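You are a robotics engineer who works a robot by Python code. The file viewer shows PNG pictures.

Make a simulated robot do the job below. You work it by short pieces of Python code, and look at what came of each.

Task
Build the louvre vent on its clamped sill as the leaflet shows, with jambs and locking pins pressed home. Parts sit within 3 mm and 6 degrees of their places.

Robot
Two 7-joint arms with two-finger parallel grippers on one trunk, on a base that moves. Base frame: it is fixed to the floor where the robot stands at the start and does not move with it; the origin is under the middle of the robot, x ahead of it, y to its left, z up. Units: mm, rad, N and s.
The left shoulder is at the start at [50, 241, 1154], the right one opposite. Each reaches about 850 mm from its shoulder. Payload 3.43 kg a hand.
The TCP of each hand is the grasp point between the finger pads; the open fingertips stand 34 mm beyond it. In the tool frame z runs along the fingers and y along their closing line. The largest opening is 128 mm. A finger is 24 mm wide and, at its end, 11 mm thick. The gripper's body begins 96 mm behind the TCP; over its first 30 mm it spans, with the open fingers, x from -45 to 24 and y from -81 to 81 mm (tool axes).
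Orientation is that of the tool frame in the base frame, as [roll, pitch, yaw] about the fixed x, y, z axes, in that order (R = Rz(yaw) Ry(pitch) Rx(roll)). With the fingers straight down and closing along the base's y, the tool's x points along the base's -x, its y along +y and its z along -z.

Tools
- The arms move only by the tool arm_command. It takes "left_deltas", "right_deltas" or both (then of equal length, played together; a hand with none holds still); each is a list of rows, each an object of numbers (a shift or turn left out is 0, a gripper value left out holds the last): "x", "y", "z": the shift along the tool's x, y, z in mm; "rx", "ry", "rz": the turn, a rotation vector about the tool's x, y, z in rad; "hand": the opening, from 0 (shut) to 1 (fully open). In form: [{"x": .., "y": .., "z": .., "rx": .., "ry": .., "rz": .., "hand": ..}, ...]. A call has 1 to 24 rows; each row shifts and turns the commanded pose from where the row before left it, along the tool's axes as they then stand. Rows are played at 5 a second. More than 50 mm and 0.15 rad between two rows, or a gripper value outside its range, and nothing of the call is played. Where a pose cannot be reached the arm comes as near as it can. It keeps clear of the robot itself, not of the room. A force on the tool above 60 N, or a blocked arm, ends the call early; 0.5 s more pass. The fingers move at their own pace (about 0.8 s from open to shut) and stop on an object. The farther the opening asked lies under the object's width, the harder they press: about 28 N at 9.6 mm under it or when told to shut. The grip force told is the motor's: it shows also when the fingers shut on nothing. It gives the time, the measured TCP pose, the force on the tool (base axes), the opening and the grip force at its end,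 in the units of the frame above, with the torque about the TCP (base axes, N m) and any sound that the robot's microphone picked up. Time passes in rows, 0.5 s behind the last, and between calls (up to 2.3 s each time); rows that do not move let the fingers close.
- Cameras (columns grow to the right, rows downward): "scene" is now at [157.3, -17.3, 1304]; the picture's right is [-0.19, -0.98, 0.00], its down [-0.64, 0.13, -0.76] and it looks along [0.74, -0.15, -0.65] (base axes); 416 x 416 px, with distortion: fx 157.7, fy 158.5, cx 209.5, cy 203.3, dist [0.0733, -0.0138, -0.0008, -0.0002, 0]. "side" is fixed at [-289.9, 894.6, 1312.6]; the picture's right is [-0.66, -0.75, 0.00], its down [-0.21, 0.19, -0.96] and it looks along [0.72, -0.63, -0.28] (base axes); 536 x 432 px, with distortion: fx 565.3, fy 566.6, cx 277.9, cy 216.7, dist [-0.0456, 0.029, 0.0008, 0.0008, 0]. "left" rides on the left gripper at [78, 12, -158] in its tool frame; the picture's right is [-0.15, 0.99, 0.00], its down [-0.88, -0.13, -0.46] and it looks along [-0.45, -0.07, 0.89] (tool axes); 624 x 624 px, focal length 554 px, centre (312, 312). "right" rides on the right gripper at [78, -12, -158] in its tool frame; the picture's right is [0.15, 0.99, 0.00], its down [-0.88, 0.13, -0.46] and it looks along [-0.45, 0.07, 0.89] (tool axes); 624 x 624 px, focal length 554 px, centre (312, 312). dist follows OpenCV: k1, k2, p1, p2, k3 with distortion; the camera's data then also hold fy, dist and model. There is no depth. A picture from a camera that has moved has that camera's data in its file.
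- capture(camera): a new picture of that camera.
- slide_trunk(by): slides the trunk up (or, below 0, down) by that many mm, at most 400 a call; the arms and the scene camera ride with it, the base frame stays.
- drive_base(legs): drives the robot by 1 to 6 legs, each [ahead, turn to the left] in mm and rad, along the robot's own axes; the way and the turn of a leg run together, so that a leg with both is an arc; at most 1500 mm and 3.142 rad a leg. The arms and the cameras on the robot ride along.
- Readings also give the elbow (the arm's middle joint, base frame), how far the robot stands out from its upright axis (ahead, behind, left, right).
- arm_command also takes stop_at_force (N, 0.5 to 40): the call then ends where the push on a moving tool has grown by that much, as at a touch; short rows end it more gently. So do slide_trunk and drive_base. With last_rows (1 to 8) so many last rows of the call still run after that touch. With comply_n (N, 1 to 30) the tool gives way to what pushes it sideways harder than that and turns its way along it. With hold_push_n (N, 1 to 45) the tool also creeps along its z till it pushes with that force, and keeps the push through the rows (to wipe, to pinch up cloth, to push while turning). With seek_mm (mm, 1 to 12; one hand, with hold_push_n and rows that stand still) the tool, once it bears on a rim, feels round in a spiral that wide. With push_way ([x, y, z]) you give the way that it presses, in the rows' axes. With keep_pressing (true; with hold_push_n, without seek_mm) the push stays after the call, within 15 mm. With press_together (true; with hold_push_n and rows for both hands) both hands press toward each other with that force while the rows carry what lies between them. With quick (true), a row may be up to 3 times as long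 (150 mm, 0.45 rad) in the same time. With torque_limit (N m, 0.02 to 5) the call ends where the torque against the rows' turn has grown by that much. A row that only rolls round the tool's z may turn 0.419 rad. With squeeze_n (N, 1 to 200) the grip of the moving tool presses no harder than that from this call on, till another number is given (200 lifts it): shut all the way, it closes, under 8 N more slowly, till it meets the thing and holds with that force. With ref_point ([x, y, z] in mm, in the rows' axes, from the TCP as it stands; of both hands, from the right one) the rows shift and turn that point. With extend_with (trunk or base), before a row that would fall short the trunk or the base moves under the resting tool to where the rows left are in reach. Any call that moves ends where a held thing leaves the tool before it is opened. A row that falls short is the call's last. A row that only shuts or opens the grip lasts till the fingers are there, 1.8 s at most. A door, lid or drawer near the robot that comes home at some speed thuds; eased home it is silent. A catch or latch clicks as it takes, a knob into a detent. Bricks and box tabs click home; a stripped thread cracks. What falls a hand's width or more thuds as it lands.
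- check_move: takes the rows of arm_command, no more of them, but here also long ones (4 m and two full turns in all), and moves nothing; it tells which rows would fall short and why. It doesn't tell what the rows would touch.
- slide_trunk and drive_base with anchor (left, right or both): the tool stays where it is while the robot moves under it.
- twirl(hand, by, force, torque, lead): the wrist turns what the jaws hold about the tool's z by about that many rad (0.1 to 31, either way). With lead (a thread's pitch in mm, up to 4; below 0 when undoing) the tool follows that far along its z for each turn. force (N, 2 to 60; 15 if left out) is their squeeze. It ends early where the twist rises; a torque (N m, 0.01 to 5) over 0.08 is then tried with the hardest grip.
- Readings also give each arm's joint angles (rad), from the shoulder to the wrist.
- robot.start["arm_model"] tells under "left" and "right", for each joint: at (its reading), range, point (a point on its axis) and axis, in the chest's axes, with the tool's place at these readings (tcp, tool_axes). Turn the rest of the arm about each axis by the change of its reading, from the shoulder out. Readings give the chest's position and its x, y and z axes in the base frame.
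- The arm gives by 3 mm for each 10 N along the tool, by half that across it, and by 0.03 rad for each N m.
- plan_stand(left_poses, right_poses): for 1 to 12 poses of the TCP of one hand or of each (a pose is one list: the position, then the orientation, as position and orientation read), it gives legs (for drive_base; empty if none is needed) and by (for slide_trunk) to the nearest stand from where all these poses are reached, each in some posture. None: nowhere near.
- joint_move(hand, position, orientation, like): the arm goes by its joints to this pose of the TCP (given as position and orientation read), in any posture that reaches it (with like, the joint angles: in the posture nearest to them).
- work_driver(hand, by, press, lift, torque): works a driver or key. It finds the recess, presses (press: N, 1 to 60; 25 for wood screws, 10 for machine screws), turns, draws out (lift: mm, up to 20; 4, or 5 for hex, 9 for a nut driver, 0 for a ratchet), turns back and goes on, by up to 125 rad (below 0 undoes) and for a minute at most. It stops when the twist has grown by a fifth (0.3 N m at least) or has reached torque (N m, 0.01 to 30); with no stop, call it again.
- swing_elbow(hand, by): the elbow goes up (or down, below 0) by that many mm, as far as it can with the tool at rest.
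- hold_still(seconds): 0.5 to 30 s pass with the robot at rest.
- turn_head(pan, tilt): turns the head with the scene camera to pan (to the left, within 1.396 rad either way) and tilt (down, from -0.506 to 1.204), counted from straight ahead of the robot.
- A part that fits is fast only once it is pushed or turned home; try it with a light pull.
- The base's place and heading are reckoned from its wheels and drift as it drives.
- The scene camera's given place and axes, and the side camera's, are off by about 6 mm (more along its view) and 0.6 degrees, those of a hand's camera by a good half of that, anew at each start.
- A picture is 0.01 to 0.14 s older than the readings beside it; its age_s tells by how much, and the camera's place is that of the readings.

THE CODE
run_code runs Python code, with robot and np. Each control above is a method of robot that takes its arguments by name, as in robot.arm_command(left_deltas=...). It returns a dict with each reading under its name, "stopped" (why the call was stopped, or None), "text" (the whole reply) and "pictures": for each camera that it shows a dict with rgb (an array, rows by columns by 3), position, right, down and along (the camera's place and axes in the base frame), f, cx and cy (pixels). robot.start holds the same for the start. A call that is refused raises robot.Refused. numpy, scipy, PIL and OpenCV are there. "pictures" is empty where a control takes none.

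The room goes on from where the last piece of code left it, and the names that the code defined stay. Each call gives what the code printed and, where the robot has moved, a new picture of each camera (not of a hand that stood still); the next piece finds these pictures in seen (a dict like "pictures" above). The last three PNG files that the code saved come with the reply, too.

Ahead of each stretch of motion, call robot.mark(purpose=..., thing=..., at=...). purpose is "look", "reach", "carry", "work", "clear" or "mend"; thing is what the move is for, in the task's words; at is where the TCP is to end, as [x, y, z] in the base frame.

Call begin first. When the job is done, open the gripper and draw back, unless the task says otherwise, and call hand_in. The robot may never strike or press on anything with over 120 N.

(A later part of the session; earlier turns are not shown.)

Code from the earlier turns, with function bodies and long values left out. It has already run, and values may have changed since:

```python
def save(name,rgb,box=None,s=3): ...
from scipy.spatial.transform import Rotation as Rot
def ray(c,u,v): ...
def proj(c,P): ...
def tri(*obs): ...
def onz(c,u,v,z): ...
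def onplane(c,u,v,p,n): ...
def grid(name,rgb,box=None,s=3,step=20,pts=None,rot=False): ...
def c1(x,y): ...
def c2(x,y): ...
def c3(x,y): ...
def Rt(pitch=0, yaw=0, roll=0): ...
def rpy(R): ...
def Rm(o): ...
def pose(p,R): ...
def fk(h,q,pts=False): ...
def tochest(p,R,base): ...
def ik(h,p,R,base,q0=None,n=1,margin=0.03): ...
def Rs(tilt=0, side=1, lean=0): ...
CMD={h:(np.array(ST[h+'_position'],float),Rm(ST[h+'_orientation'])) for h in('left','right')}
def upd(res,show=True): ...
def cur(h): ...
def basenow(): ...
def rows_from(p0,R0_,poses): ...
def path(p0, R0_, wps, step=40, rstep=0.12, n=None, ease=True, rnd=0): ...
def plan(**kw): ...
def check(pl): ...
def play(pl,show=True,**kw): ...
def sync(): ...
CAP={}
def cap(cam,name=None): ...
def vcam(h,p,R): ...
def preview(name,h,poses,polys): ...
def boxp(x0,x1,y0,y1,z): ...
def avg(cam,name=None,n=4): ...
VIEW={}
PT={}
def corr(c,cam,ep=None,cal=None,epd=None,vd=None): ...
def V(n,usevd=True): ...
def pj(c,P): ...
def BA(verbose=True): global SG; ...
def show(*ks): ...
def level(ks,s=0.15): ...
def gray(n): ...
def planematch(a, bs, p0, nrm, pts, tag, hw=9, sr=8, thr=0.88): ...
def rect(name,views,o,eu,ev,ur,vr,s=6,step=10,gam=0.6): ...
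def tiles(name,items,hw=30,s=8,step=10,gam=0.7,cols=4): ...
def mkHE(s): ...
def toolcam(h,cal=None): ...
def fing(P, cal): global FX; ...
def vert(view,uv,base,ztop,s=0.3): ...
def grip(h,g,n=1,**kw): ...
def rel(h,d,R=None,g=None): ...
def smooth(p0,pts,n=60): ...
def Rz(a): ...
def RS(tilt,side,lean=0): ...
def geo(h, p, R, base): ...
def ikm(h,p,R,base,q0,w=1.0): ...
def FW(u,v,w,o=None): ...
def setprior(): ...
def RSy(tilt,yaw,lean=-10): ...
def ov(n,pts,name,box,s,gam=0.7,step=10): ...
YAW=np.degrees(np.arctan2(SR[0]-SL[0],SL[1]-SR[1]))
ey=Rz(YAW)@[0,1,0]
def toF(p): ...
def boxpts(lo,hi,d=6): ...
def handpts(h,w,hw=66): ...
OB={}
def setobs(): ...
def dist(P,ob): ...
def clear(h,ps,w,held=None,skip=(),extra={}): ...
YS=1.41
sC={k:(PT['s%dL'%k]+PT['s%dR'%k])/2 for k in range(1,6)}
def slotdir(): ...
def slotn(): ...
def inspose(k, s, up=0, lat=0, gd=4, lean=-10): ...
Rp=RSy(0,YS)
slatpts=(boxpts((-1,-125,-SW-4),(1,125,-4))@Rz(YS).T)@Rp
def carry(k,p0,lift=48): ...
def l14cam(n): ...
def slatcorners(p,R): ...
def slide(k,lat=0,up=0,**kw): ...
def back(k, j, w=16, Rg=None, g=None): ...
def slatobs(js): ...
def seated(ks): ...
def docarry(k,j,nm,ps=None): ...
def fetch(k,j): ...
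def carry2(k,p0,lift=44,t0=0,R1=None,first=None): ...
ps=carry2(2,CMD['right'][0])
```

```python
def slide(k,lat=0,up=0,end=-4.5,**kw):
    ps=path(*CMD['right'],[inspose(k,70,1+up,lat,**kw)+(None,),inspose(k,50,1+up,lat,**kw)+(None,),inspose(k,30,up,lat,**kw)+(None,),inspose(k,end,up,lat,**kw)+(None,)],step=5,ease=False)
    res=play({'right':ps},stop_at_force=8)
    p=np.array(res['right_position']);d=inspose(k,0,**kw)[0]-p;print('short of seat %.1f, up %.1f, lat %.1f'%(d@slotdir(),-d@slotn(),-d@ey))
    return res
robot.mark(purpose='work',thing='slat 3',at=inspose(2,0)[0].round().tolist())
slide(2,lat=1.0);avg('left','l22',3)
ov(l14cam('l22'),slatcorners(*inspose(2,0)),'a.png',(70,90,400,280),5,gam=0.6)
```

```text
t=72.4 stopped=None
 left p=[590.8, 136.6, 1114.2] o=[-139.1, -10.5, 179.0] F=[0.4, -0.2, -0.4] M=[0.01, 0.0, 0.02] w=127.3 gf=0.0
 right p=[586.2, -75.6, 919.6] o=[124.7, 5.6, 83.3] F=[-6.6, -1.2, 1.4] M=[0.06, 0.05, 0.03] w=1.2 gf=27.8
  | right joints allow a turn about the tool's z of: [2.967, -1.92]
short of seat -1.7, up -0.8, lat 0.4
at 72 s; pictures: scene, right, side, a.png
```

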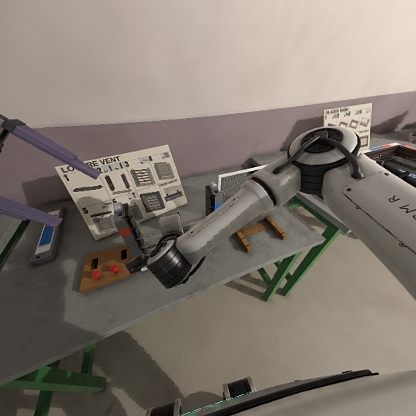

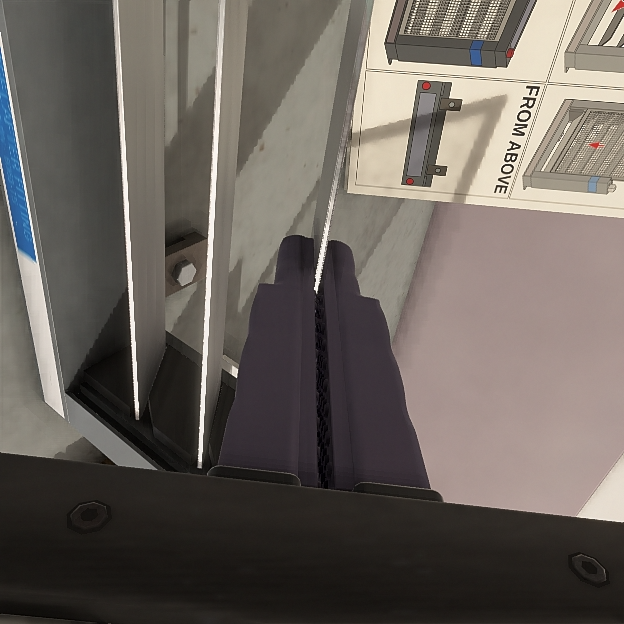

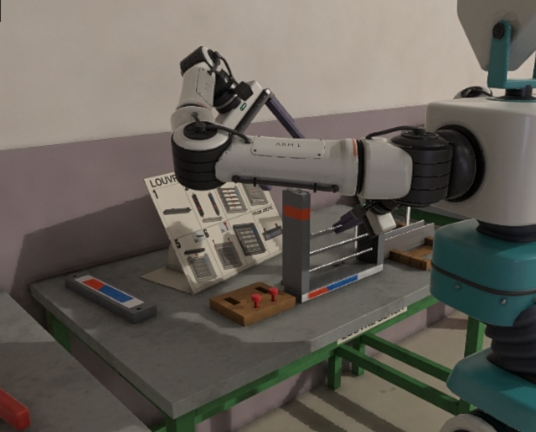

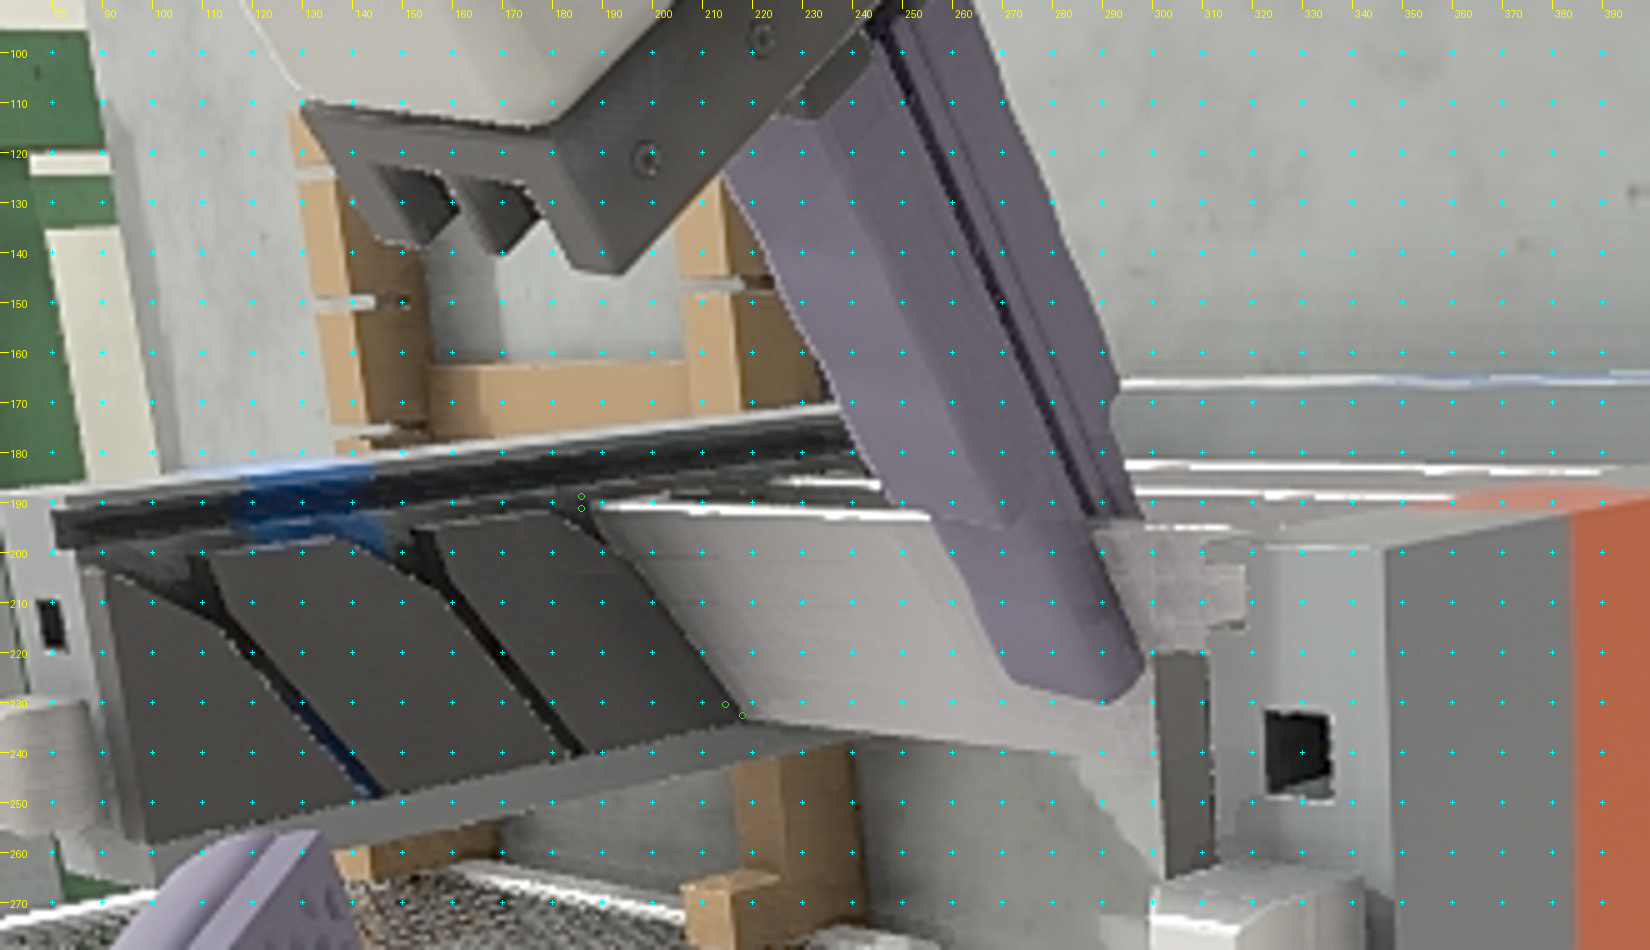

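```python
c=l14cam('l22');p,R=cur('right')
for xx in (24,20):
  for uv in[(193.5,144),(180.5,115),(255,92)]:
    q=onplane(c,*uv,p+R[:,0]*xx,R[:,0]);print(xx,uv,((q-p)@R).round(1))
for uv in[(146,138),(130,110)]:
    q=onplane(c,*uv,p+R[:,0]*-24,R[:,0]);print(uv,((q-p)@R).round(1))
grid('a.png',CAP['l13']['rgb'],(0,270,140,480),6,step=10)
grid('b.png',CAP['l22']['rgb'],(0,240,280,340),6,step=10)
grid('c.png',CAP['l21']['rgb'],(100,0,330,110),6,step=10)
```

```text
24 (193.5, 144) [ 24.   65.6 -98.2]
24 (180.5, 115) [  24.    63.8 -117.3]
24 (255, 92) [ 24.    3.  -91.3]
20 (193.5, 144) [ 20.   63.  -95.5]
20 (180.5, 115) [  20.    61.2 -115. ]
20 (255, 92) [ 20.   -0.7 -88.6]
(146, 138) [-24.   64.  -95.2]
(130, 110) [ -24.    63.1 -115.7]
at 72 s; pictures: a.png, b.png, c.png
```

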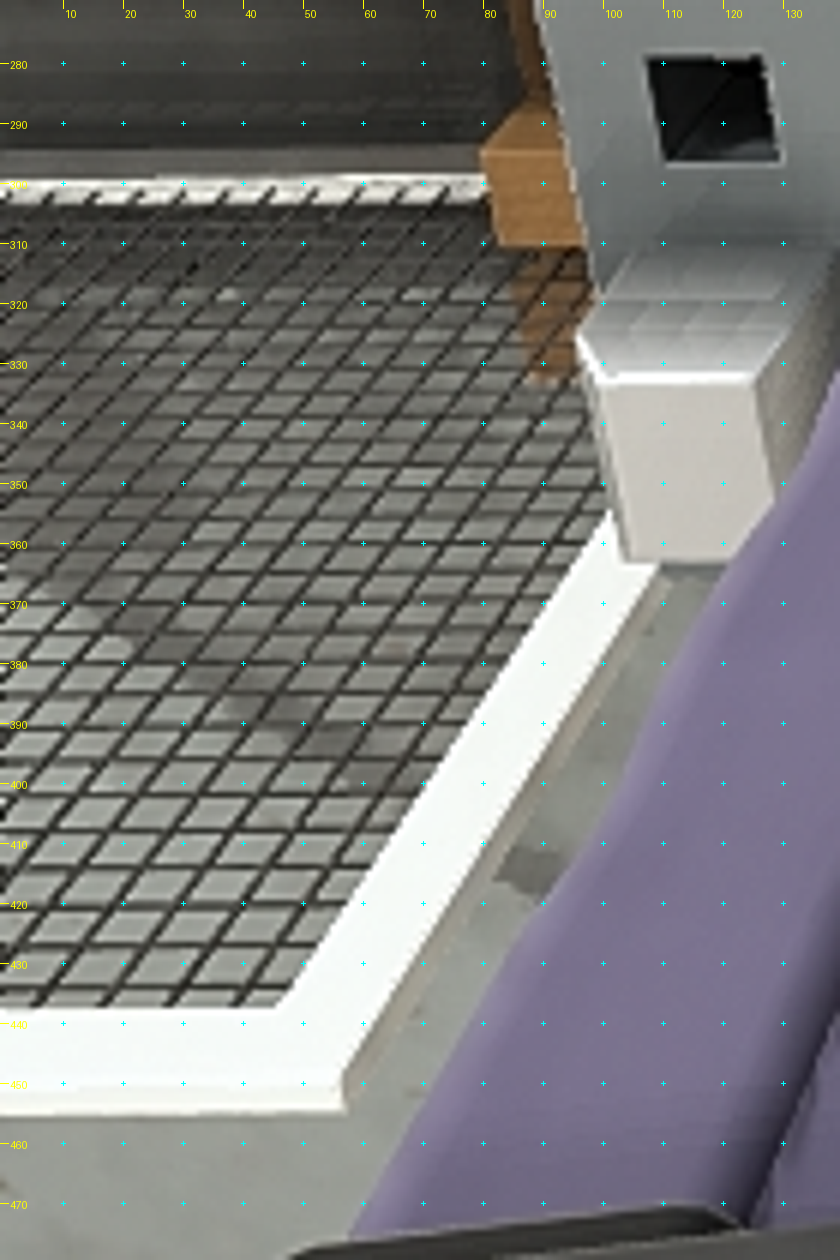

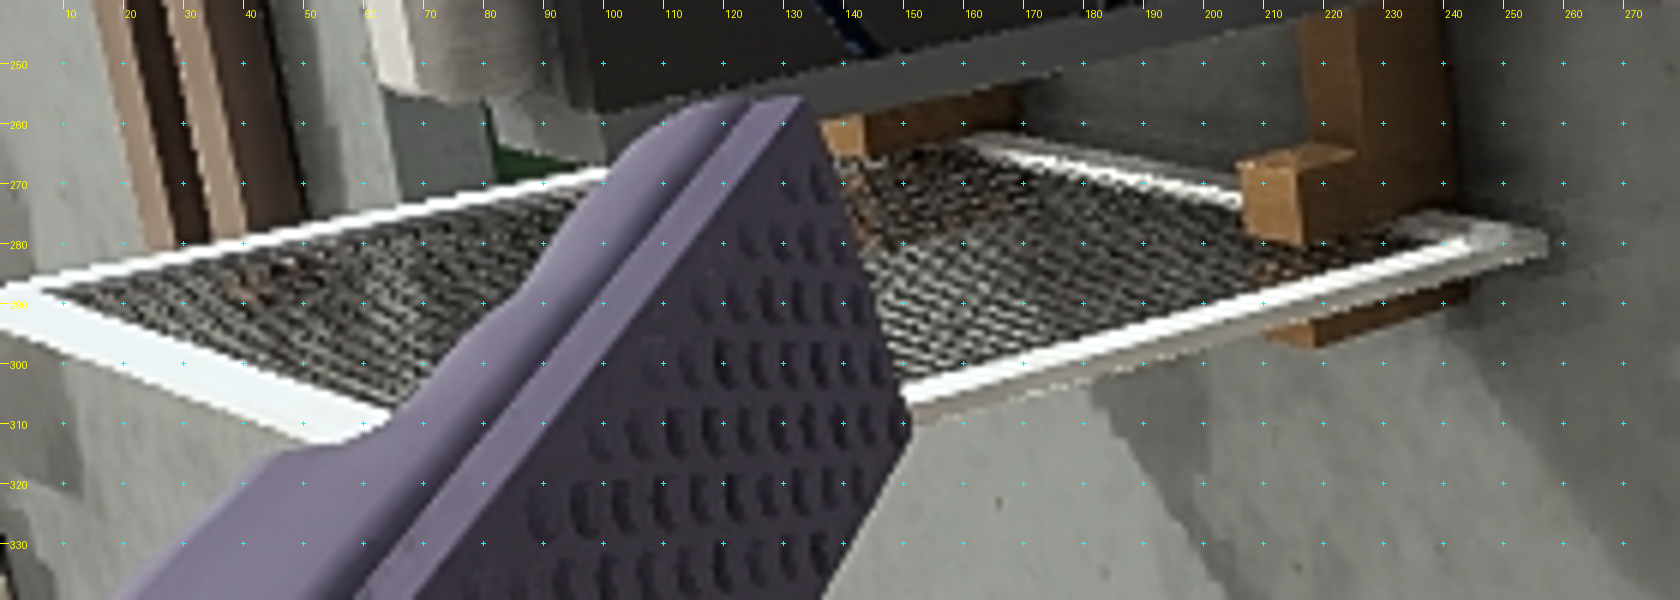

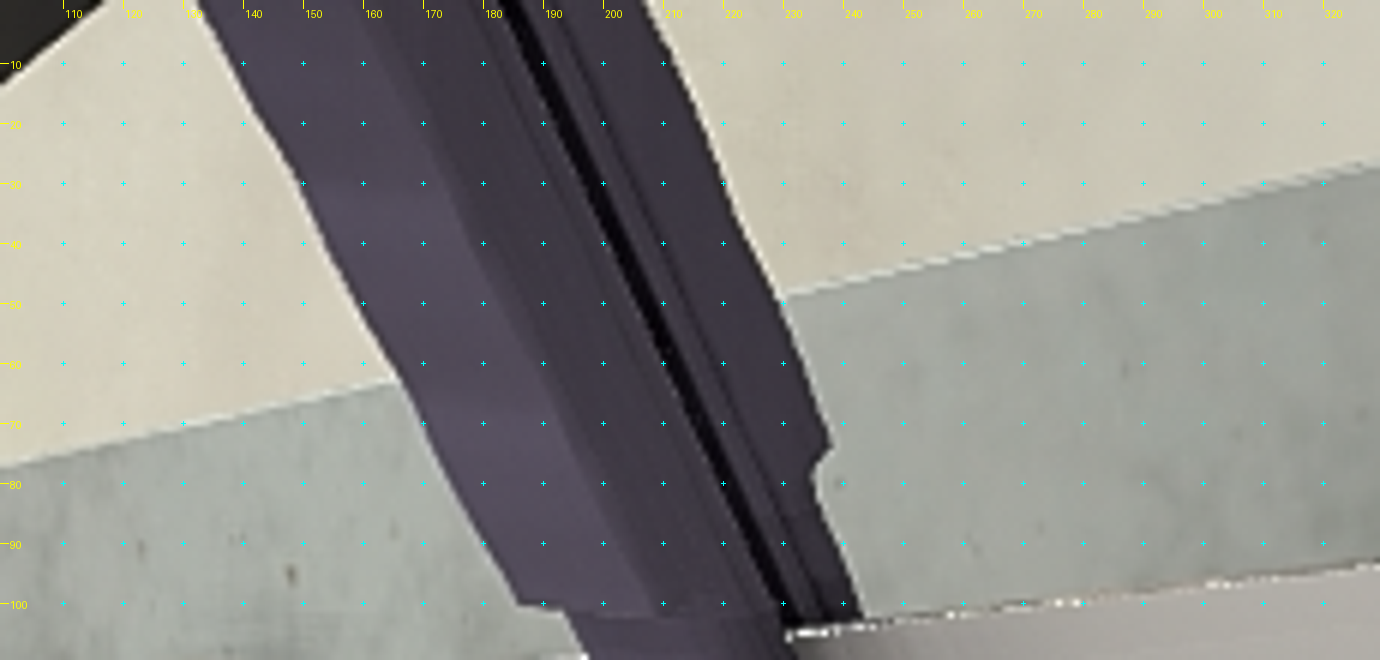

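```python
c=V('l14');o,d1=ray(c,245,281.3);_,d2=ray(c,150,306.3);n=np.cross(d1,d2)
TL=onplane(V('l13'),56.5,450,o,n);print('TL via line',TL,'mBL',PT['mBL'])
nS=Rz(YS)@[0,1,0]
for uv in[(56.5,450),(57,454.5),(104,365)]: print('l13',uv,onplane(V('l13'),*uv,PT['mBL'],nS))
for uv in[(245,281.3),(150,306.3),(150,310),(257,279),(257,282)]: print('l14',uv,onplane(c,*uv,PT['mBL'],nS))
print('r1',[onz(V('r1'),*uv,766) for uv in[(391,421.5)]])
exS=Rz(YS)@[1,0,0]
for uv in[(175.5,450.5),(391,421.5),(406,497)]: print('r1',uv,onplane(V('r1'),*uv,PT['mBL'],exS))
print('r13',onplane(V('r13'),95.5,453.5,PT['mBL'],exS))
print('gap slat5 centre to mesh foot',(PT['mBL']-sC[5])@exS)
```

```text
TL via line [ 719.2 -272.7 1002. ] mBL [ 727.21276765 -273.02201897  766.04078267]
l13 (56.5, 450) [ 720.  -273.2 1001.1]
l13 (57, 454.5) [ 722.8 -273.1 1001.9]
l13 (104, 365) [ 716.4 -273.3  912.1]
l14 (245, 281.3) [ 724.3 -273.1  788.5]
l14 (150, 306.3) [ 721.1 -273.2  928.2]
l14 (150, 310) [ 725.2 -273.1  928.9]
l14 (257, 279) [ 725.9 -273.1  767.7]
l14 (257, 282) [ 729.8 -273.   768.1]
r1 [array([ 727.7, -273. ,  766. ])]
r1 (175.5, 450.5) [ 733.6 -534.3  765.2]
r1 (391, 421.5) [ 727.2 -273.   766.6]
r1 (406, 497) [ 727.2 -273.9  884.8]
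r13 [ 733.6 -534.   766. ]
gap slat5 centre to mesh foot 60.90569639995637
at 72 s; pictures: none, as the robot has not moved
```

```python
OB['mesh']=(PT['mBL']+[-1,0,0],Rz(YS)@Rot.from_euler('y',-1.5,degrees=True).as_matrix(),(0,-261,0),(4,0,235))
def back(k,j,w=16,tilt=0,g=None,last=None):
    p0,R=CMD['right'];p1=p0-slotdir()*48
    g=sC[j]+[0,0,4] if g is None else g;Rg=RSy(tilt,YS);ax=Rz(YS)@[-np.sin(np.radians(tilt)),0,np.cos(np.radians(tilt))]
    last=last or [(g+ax*z,Rg,w/128) for z in(26,10,0)];top=last[0][0]+ax*22
    zm=max(p1[2]+15,905)
    pts=smooth(p1,[p1-slotdir()*40,[495,-215,zm+10],[495,-350,(zm+915)/2],[g[0]-.45*(g[0]-500),g[1],915],top+ax*22,top],n=50)
    L_=np.r_[0,np.cumsum(np.linalg.norm(np.diff(np.vstack([p1,pts]),axis=0),axis=1))][1:];f=np.clip((L_/L_[-1]-0.18)/0.76,0,1);f=f*f*(3-2*f)*.4+f*.6
    wp=[(p,RSy(tilt+(55-tilt)*(1-t),YAW+(YS-YAW)*t),w/128) for p,t in zip(pts,f)]
    return [(p0-slotdir()*d,R,w/128) for d in(8,24,48)]+path(p1,R,wp,step=36,rstep=.115,ease=False)+last
ps=back(2,4);clear('right',ps,16,extra={**slatobs([4,5]),**seated(range(3))});check({'right':ps});print(len(ps))
```

```text
{'table': ('hand 30@18', 'held 999@0'), 'blue': ('hand 39@13', 'held 999@0'), 'mesh': ('hand 24@16', 'held 999@0'), 'slat4': ('hand 7@17', 'held 999@0'), 'slat5': ('hand 9@18', 'held 999@0'), 'in1': ('hand 16@0', 'held 999@0'), 'in2': ('hand 7@0', 'held 999@0')}
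every row is in reach
19
at 72 s; pictures: scene, side
```

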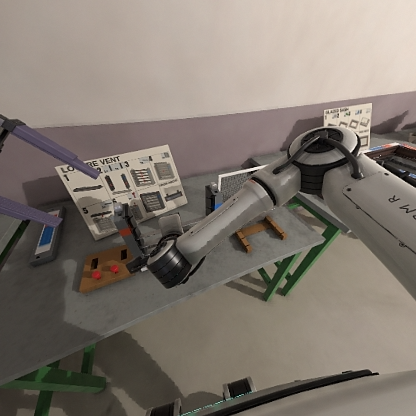

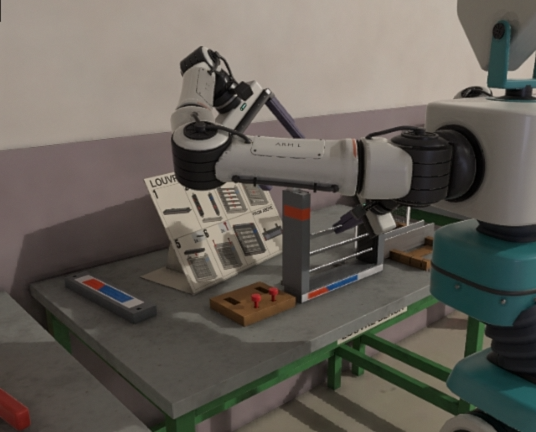

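```python
robot.mark(purpose='clear',thing='slat 3',at=(CMD['right'][0]-slotdir()*48).round().tolist())
upd(robot.arm_command(right_deltas=[{'hand':14/128}]),False)
robot.mark(purpose='reach',thing='slat 4',at=(sC[4]+[0,0,4]).round().tolist())
res=play({'right':ps});assert res['stopped'] is None
grip('right',0);avg('right','r23',3);avg('left','l23',3);avg('side','sd23',3);avg('scene','sc23',3);VIEW['r23']=('right',2)
grid('a.png',(255*(CAP['r23']['rgb']/255.)**0.7).astype(np.uint8),(0,290,260,440),6,step=10)
grid('b.png',CAP['l23']['rgb'],(0,140,280,340),6,step=10)
```

```text
t=77.8 stopped=None
 left p=[592.3, 135.6, 1115.1] o=[-139.1, -10.6, 179.0] F=[-0.5, 0.6, 0.8] M=[-0.02, 0.01, 0.0] w=127.3 gf=0.1
 right p=[634.5, -406.1, 826.3] o=[-179.9, 9.9, 91.4] F=[-0.8, -0.2, -0.4] M=[-0.01, 0.01, -0.01] w=16.3 gf=0.1
  | right joints allow a turn about the tool's z of: [4.189, -1.745]
t=78.6 stopped=None
 left p=[592.2, 135.5, 1115.1] o=[-139.1, -10.6, 179.0] F=[0.2, -0.4, -1.0] M=[0.0, 0.01, 0.0] w=127.3 gf=0.1
 right p=[634.1, -406.2, 826.3] o=[-179.9, 9.9, 91.4] F=[0.1, 0.1, 0.4] M=[-0.02, -0.02, 0.0] w=1.1 gf=28.2
  | right joints allow a turn about the tool's z of: [4.189, -1.745]
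at 79 s; pictures: scene, right, side, a.png, b.png
```

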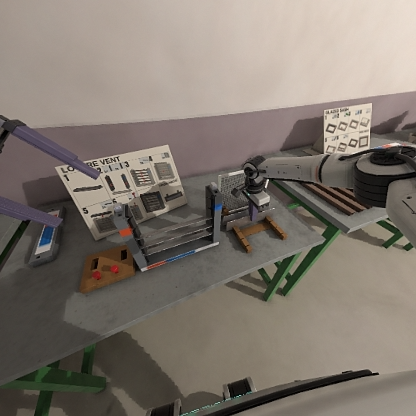

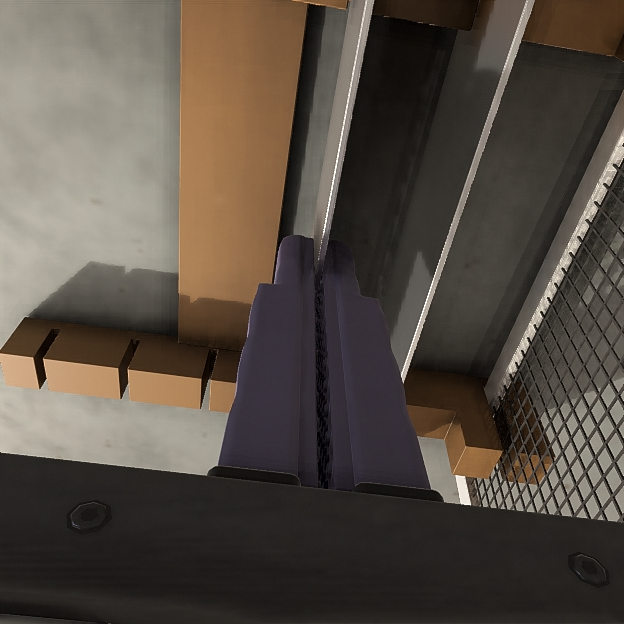

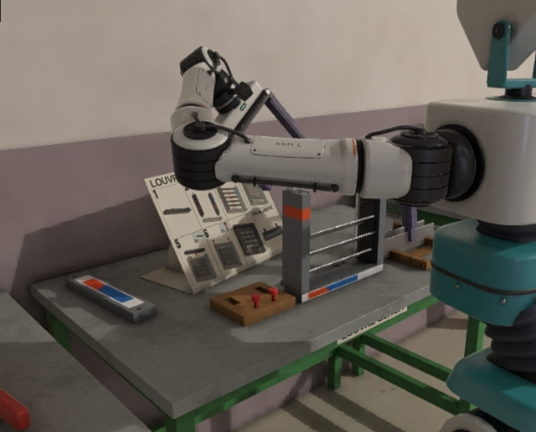

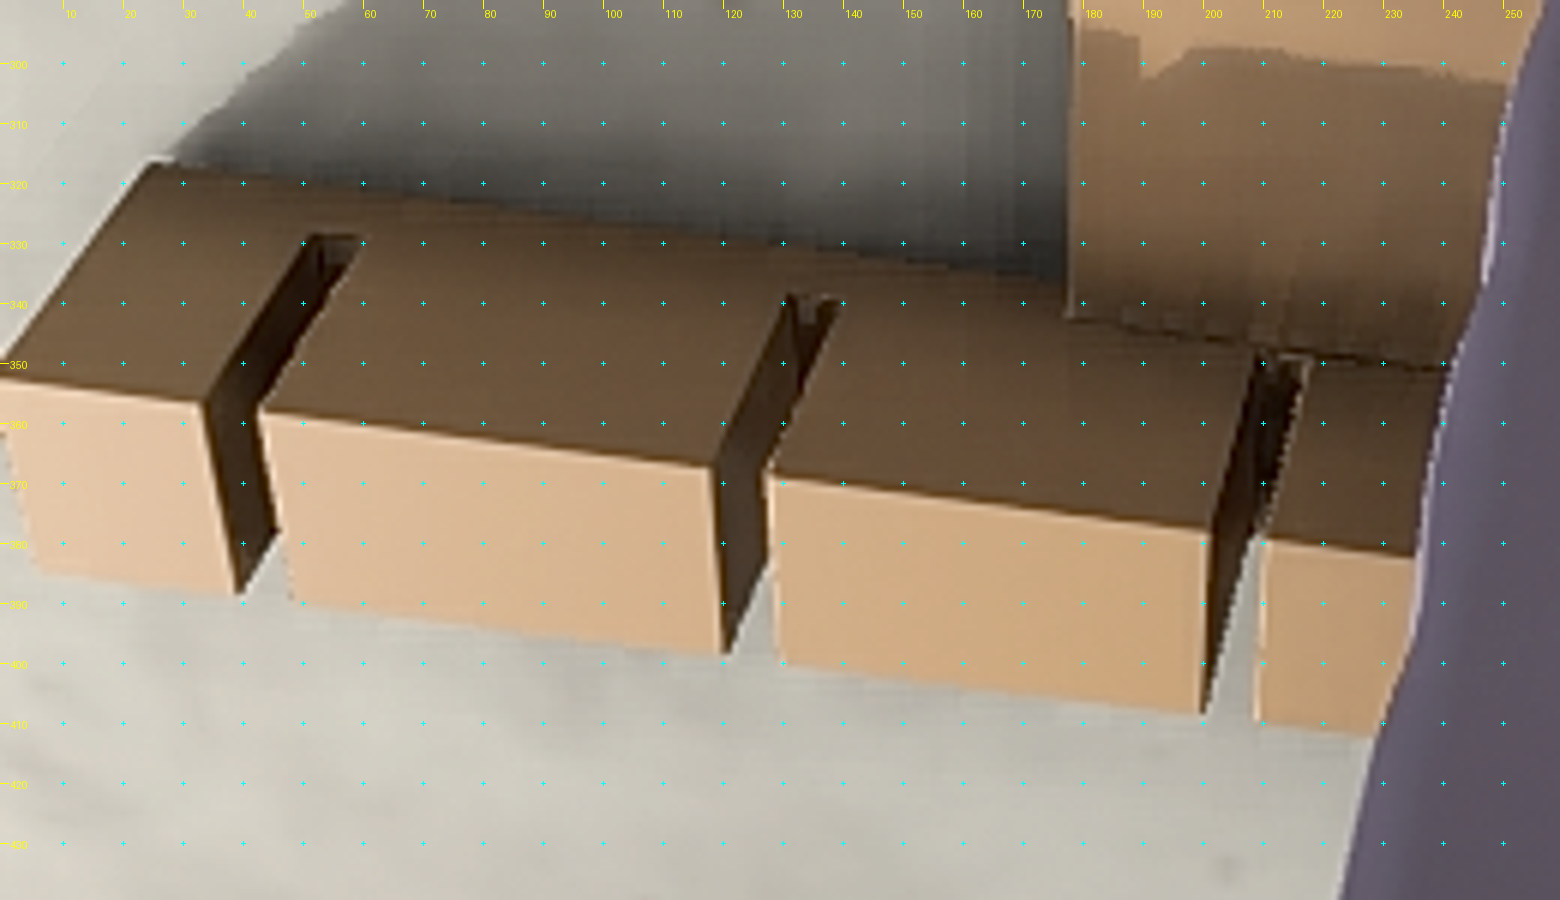

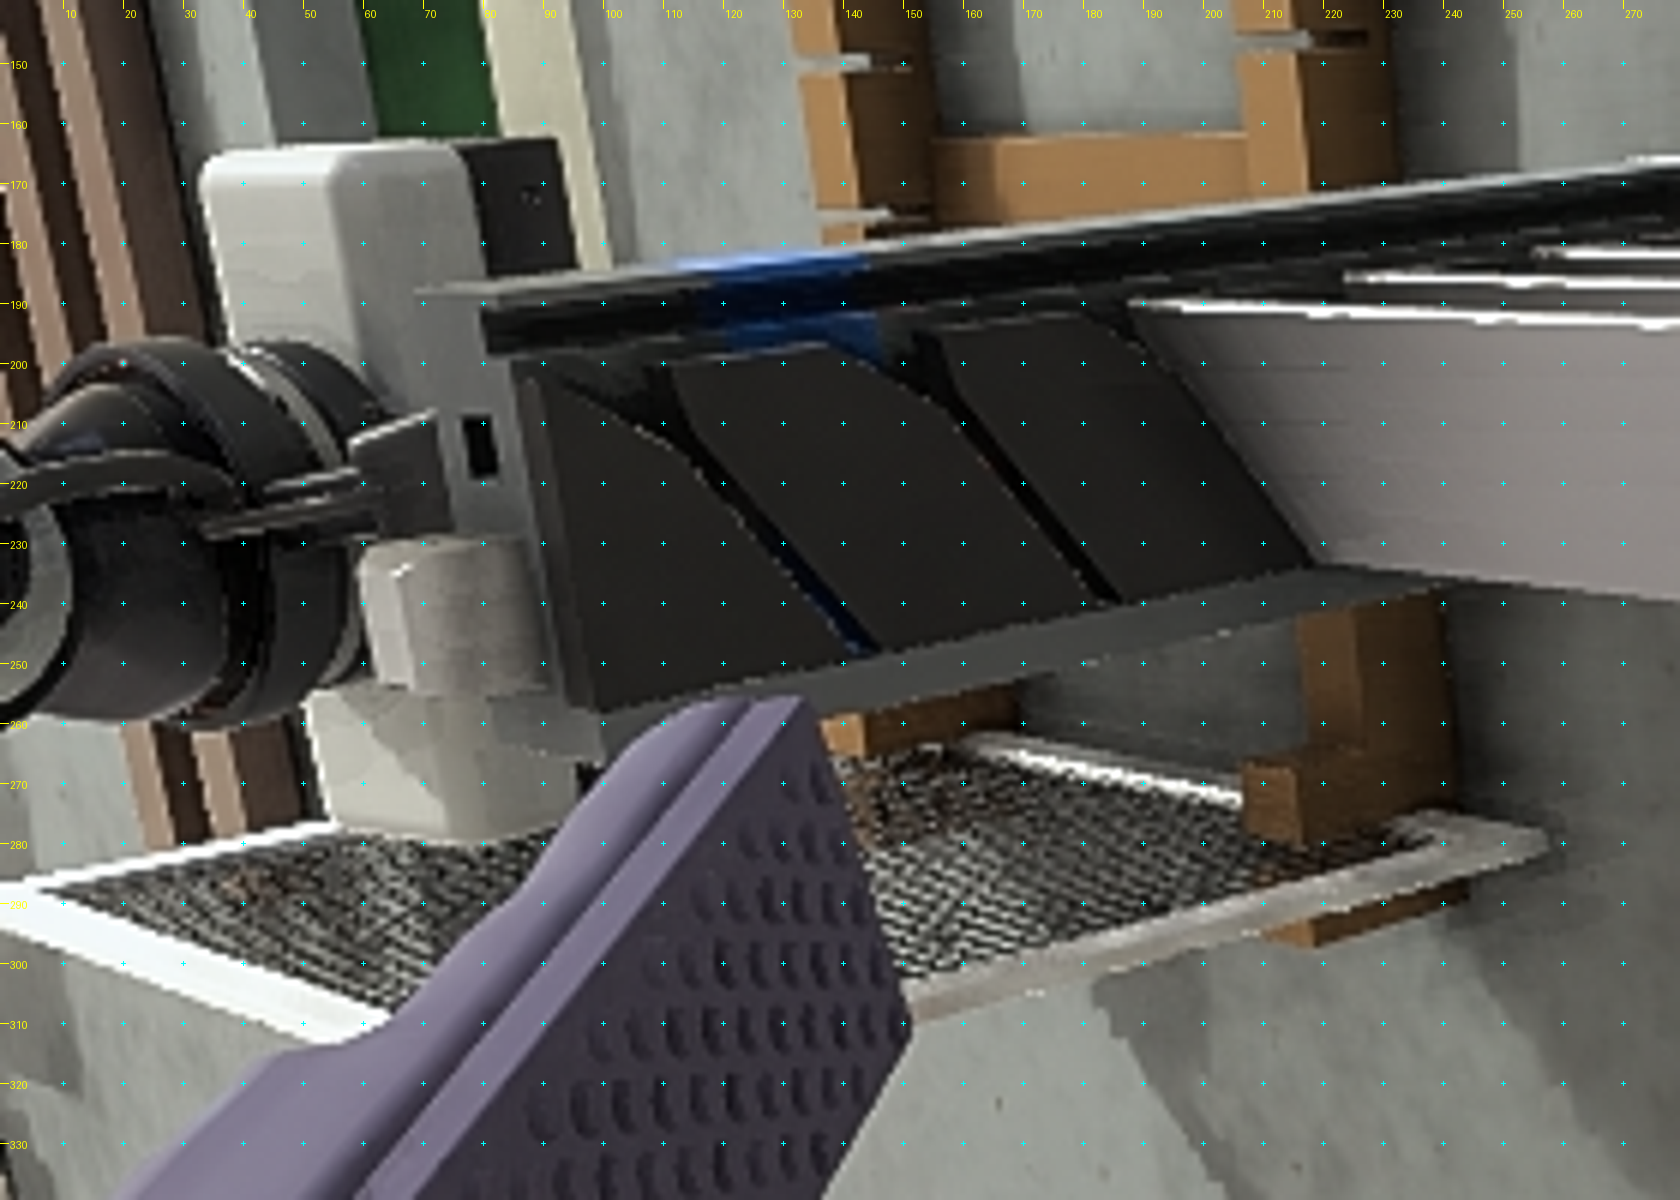

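```python
c=V('r23');b=onz(c,177,336,761);print(b)
for uv in[(201,378),(210.5,379.3),(208.5,348),(217.5,349)]: print(onplane(c,*uv,b,nS))
ps=carry2(3,CMD['right'][0]);clear('right',ps,4,slatpts,skip=('table','combL','combR'),extra={**slatobs([5]),**seated([0,1,2])});check({'right':ps})
def lefthand():
    p,R=CMD['left'];return {'Lbody':(p,R,(-45,-81,-170),(40,81,-96)),'Lf1':(p,R,(-13,62,-96),(13,82,34)),'Lf2':(p,R,(-13,-82,-96),(13,-62,34)),'Lcam':(p,R,(50,-16,-195),(108,40,-140))}
clear('right',carry2(4,CMD['right'][0])+[inspose(4,-4)+(None,)],4,slatpts,skip=list(OB),extra=lefthand())
```

```text
[ 579.2 -482.5  761. ]
[ 595.3 -482.1  786.9]
[ 599.5 -482.   787. ]
[ 595.1 -482.1  766.6]
[ 599.2 -482.   766.5]
{'orange': ('hand 121@17', 'held 7@17'), 'blue': ('hand 40@5', 'held 7@17'), 'mesh': ('hand 24@2', 'held 92@2'), 'slat5': ('hand 16@0', 'held 34@0')}
right hand would fall short: row 13 (row 13: joint 4 at its end (1 is at the shoulder); short by 11.0 mm and 0.035 rad; another posture of the arm reaches the last pose; with extend_with the robot looks for a place from which the rows are in reach)
{}
at 79 s; pictures: scene, side
```

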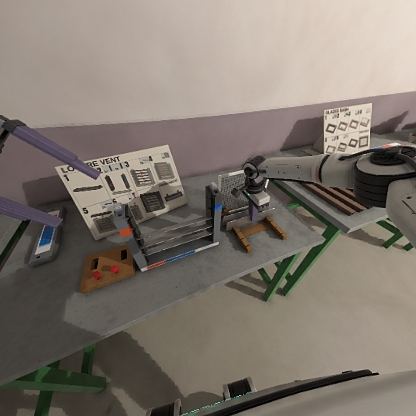

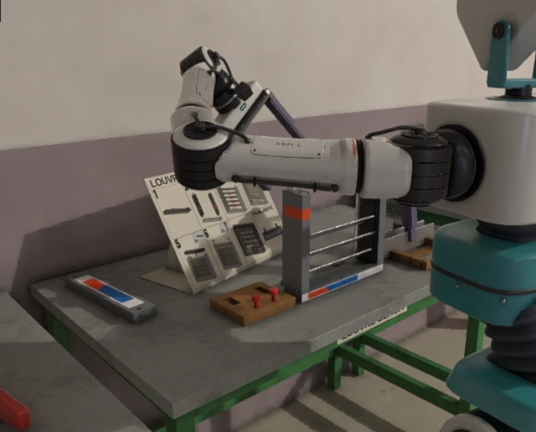

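```python
def carry3(k,p0,lift=40,t0=0,first=None,xm=512,fin=0.93):
    pe,Re=inspose(k,80,1.0);p1=p0+[0,0,lift] if first is None else first[-1][0]
    pts=smooth(p1,[p1+[-6,0,24],[p0[0]-0.7*(p0[0]-xm),p0[1]+8,p1[2]+30+0.1*(pe[2]-880)],[xm,p0[1]+60,p1[2]+32+0.4*(pe[2]-880)],[xm-4,-225,pe[2]-10],pe-slotdir()*22,pe],n=50)
    L_=np.r_[0,np.cumsum(np.linalg.norm(np.diff(np.vstack([p1,pts]),axis=0),axis=1))][1:];f=np.clip(L_/L_[-1]/fin,0,1)
    wp=[(p,RSy(t0+(55-t0)*t,YS+(YAW-YS)*t),None) for p,t in zip(pts,f)]
    first=first or [(p0+[0,0,z],Rp,None) for z in(lift*.2,lift*.55,lift)]
    return first+path(p1,first[-1][1],wp,step=34,rstep=.11)
ps=carry3(3,CMD['right'][0]);clear('right',ps,4,slatpts,skip=('table','combL','combR'),extra={**slatobs([5]),**seated([0,1,2])})
txt=robot.check_move(right_deltas=rows_from(*CMD['right'],ps))['text'];print(txt)
if 'every row' in txt: docarry(3,4,'l24',ps)
```

```text
{'orange': ('hand 121@17', 'held 7@17'), 'blue': ('hand 38@5', 'held 7@17'), 'mesh': ('hand 24@1', 'held 92@2'), 'slat5': ('hand 16@0', 'held 34@0')}
every row is in reach
t=82.6 stopped=None
 left p=[592.3, 135.5, 1115.1] o=[-139.1, -10.6, 179.0] F=[-0.5, 0.1, 0.1] M=[-0.01, -0.03, 0.02] w=127.3 gf=0.1
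 right p=[522.3, -78.6, 1012.5] o=[124.7, 5.8, 83.5] F=[-0.1, -0.1, -0.1] M=[0.01, 0.02, 0.0] w=1.1 gf=28.2
  | right joints allow a turn about the tool's z of: [2.793, -3.491]
at 83 s; pictures: scene, right, side, a.png
```

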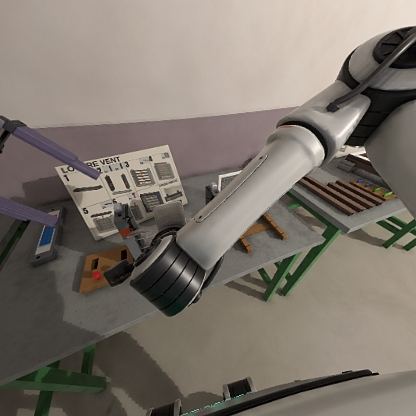

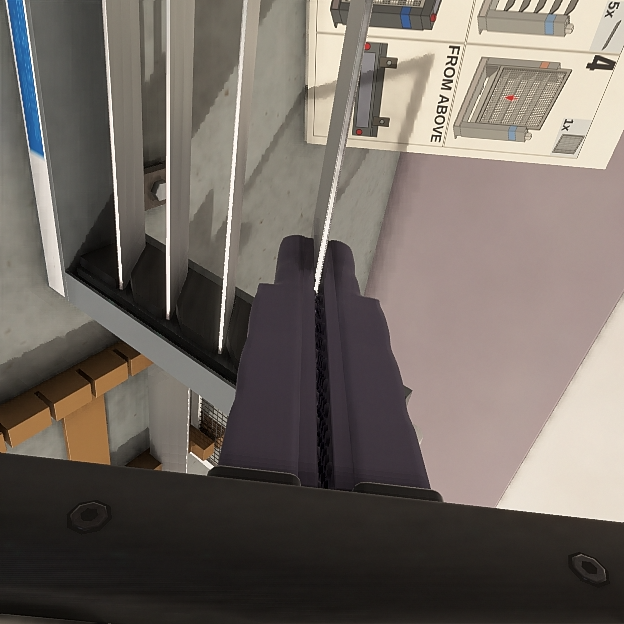

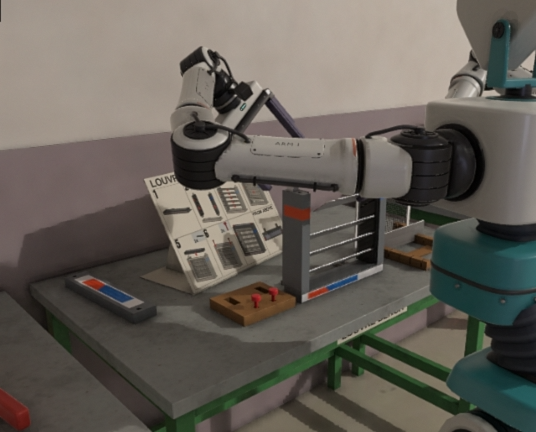

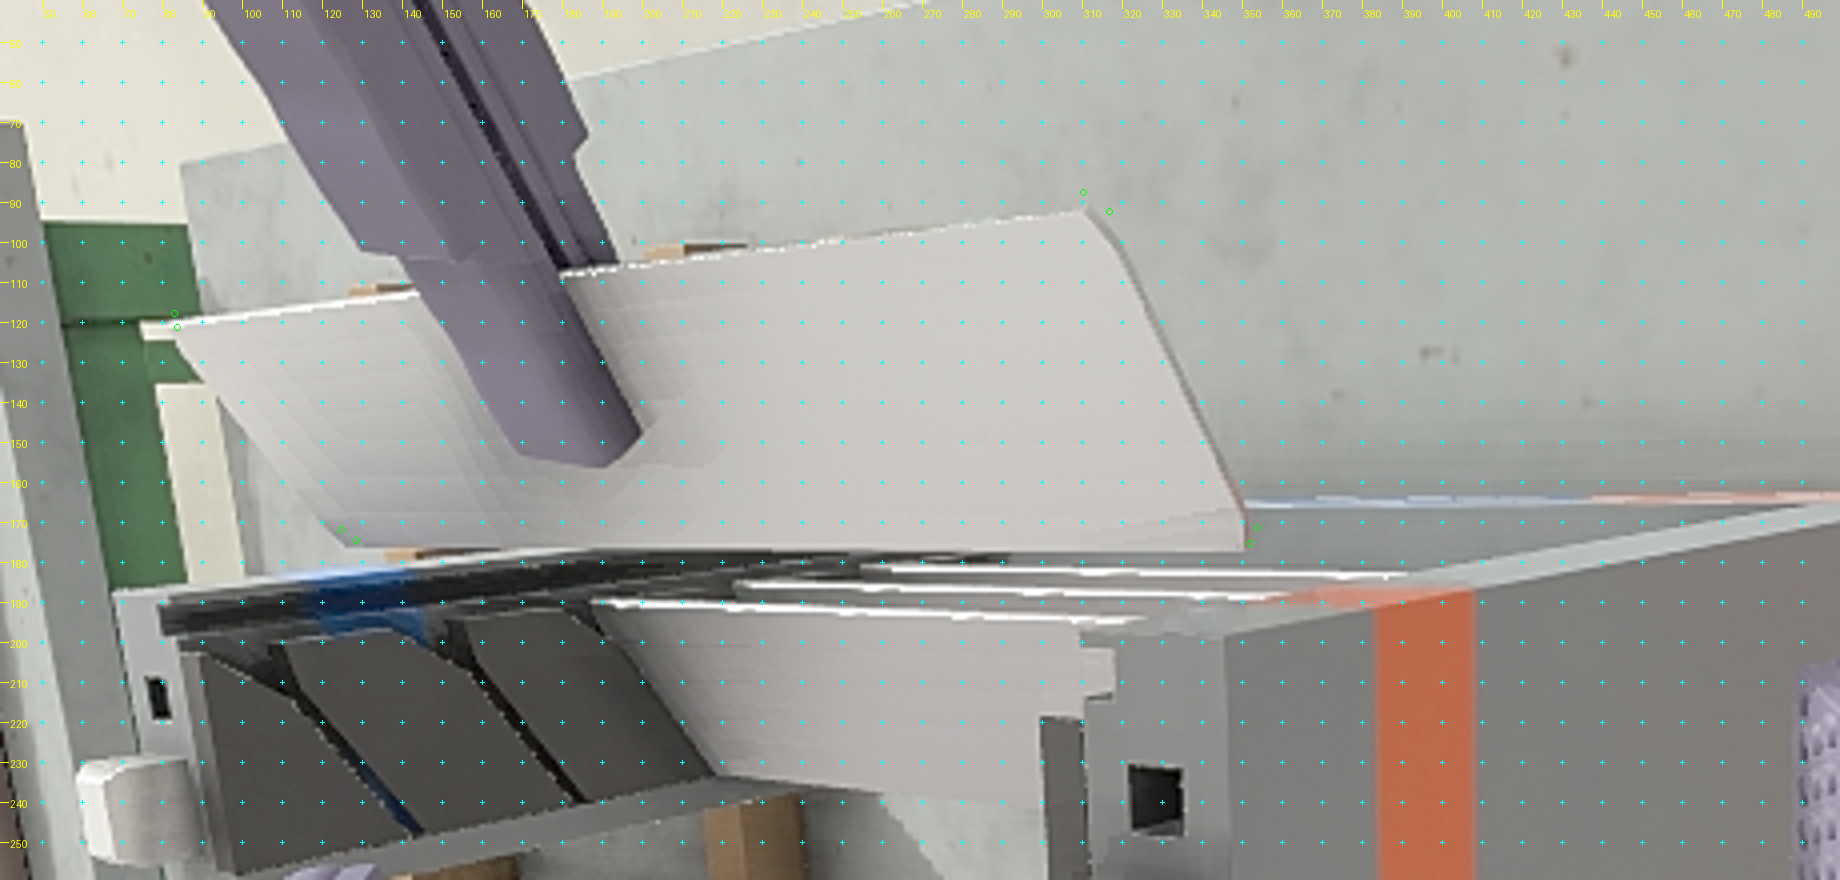

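```python
robot.mark(purpose='work',thing='slat 4',at=inspose(3,0)[0].round().tolist())
slide(3,lat=0.7,up=-0.5,end=-4);avg('left','l25',3)
ov(l14cam('l25'),slatcorners(*inspose(3,0)),'a.png',(70,90,400,280),5,gam=0.6)
```

```text
t=87.0 stopped=stopped in row 17 (right hand): the force on the tool changed by as much as was asked; the commanded pose now lies on the row's line, as far along as the tool got
 left p=[591.9, 135.6, 1115.3] o=[-139.1, -10.6, 179.0] F=[-0.5, 0.3, 0.7] M=[-0.01, 0.02, 0.01] w=127.3 gf=0.1
 right p=[584.9, -75.8, 963.7] o=[124.7, 5.8, 83.1] F=[-2.8, -1.3, 0.8] M=[0.07, 0.01, 0.04] w=1.1 gf=27.9
  | right joints allow a turn about the tool's z of: [3.142, -1.92]
  | stopped in row 17 (right hand): the force on the tool changed by as much as was asked; the commanded pose now lies on the row's line, as far along as the tool got
short of seat -0.5, up -1.5, lat 0.2
at 87 s; pictures: scene, right, side, a.png
```

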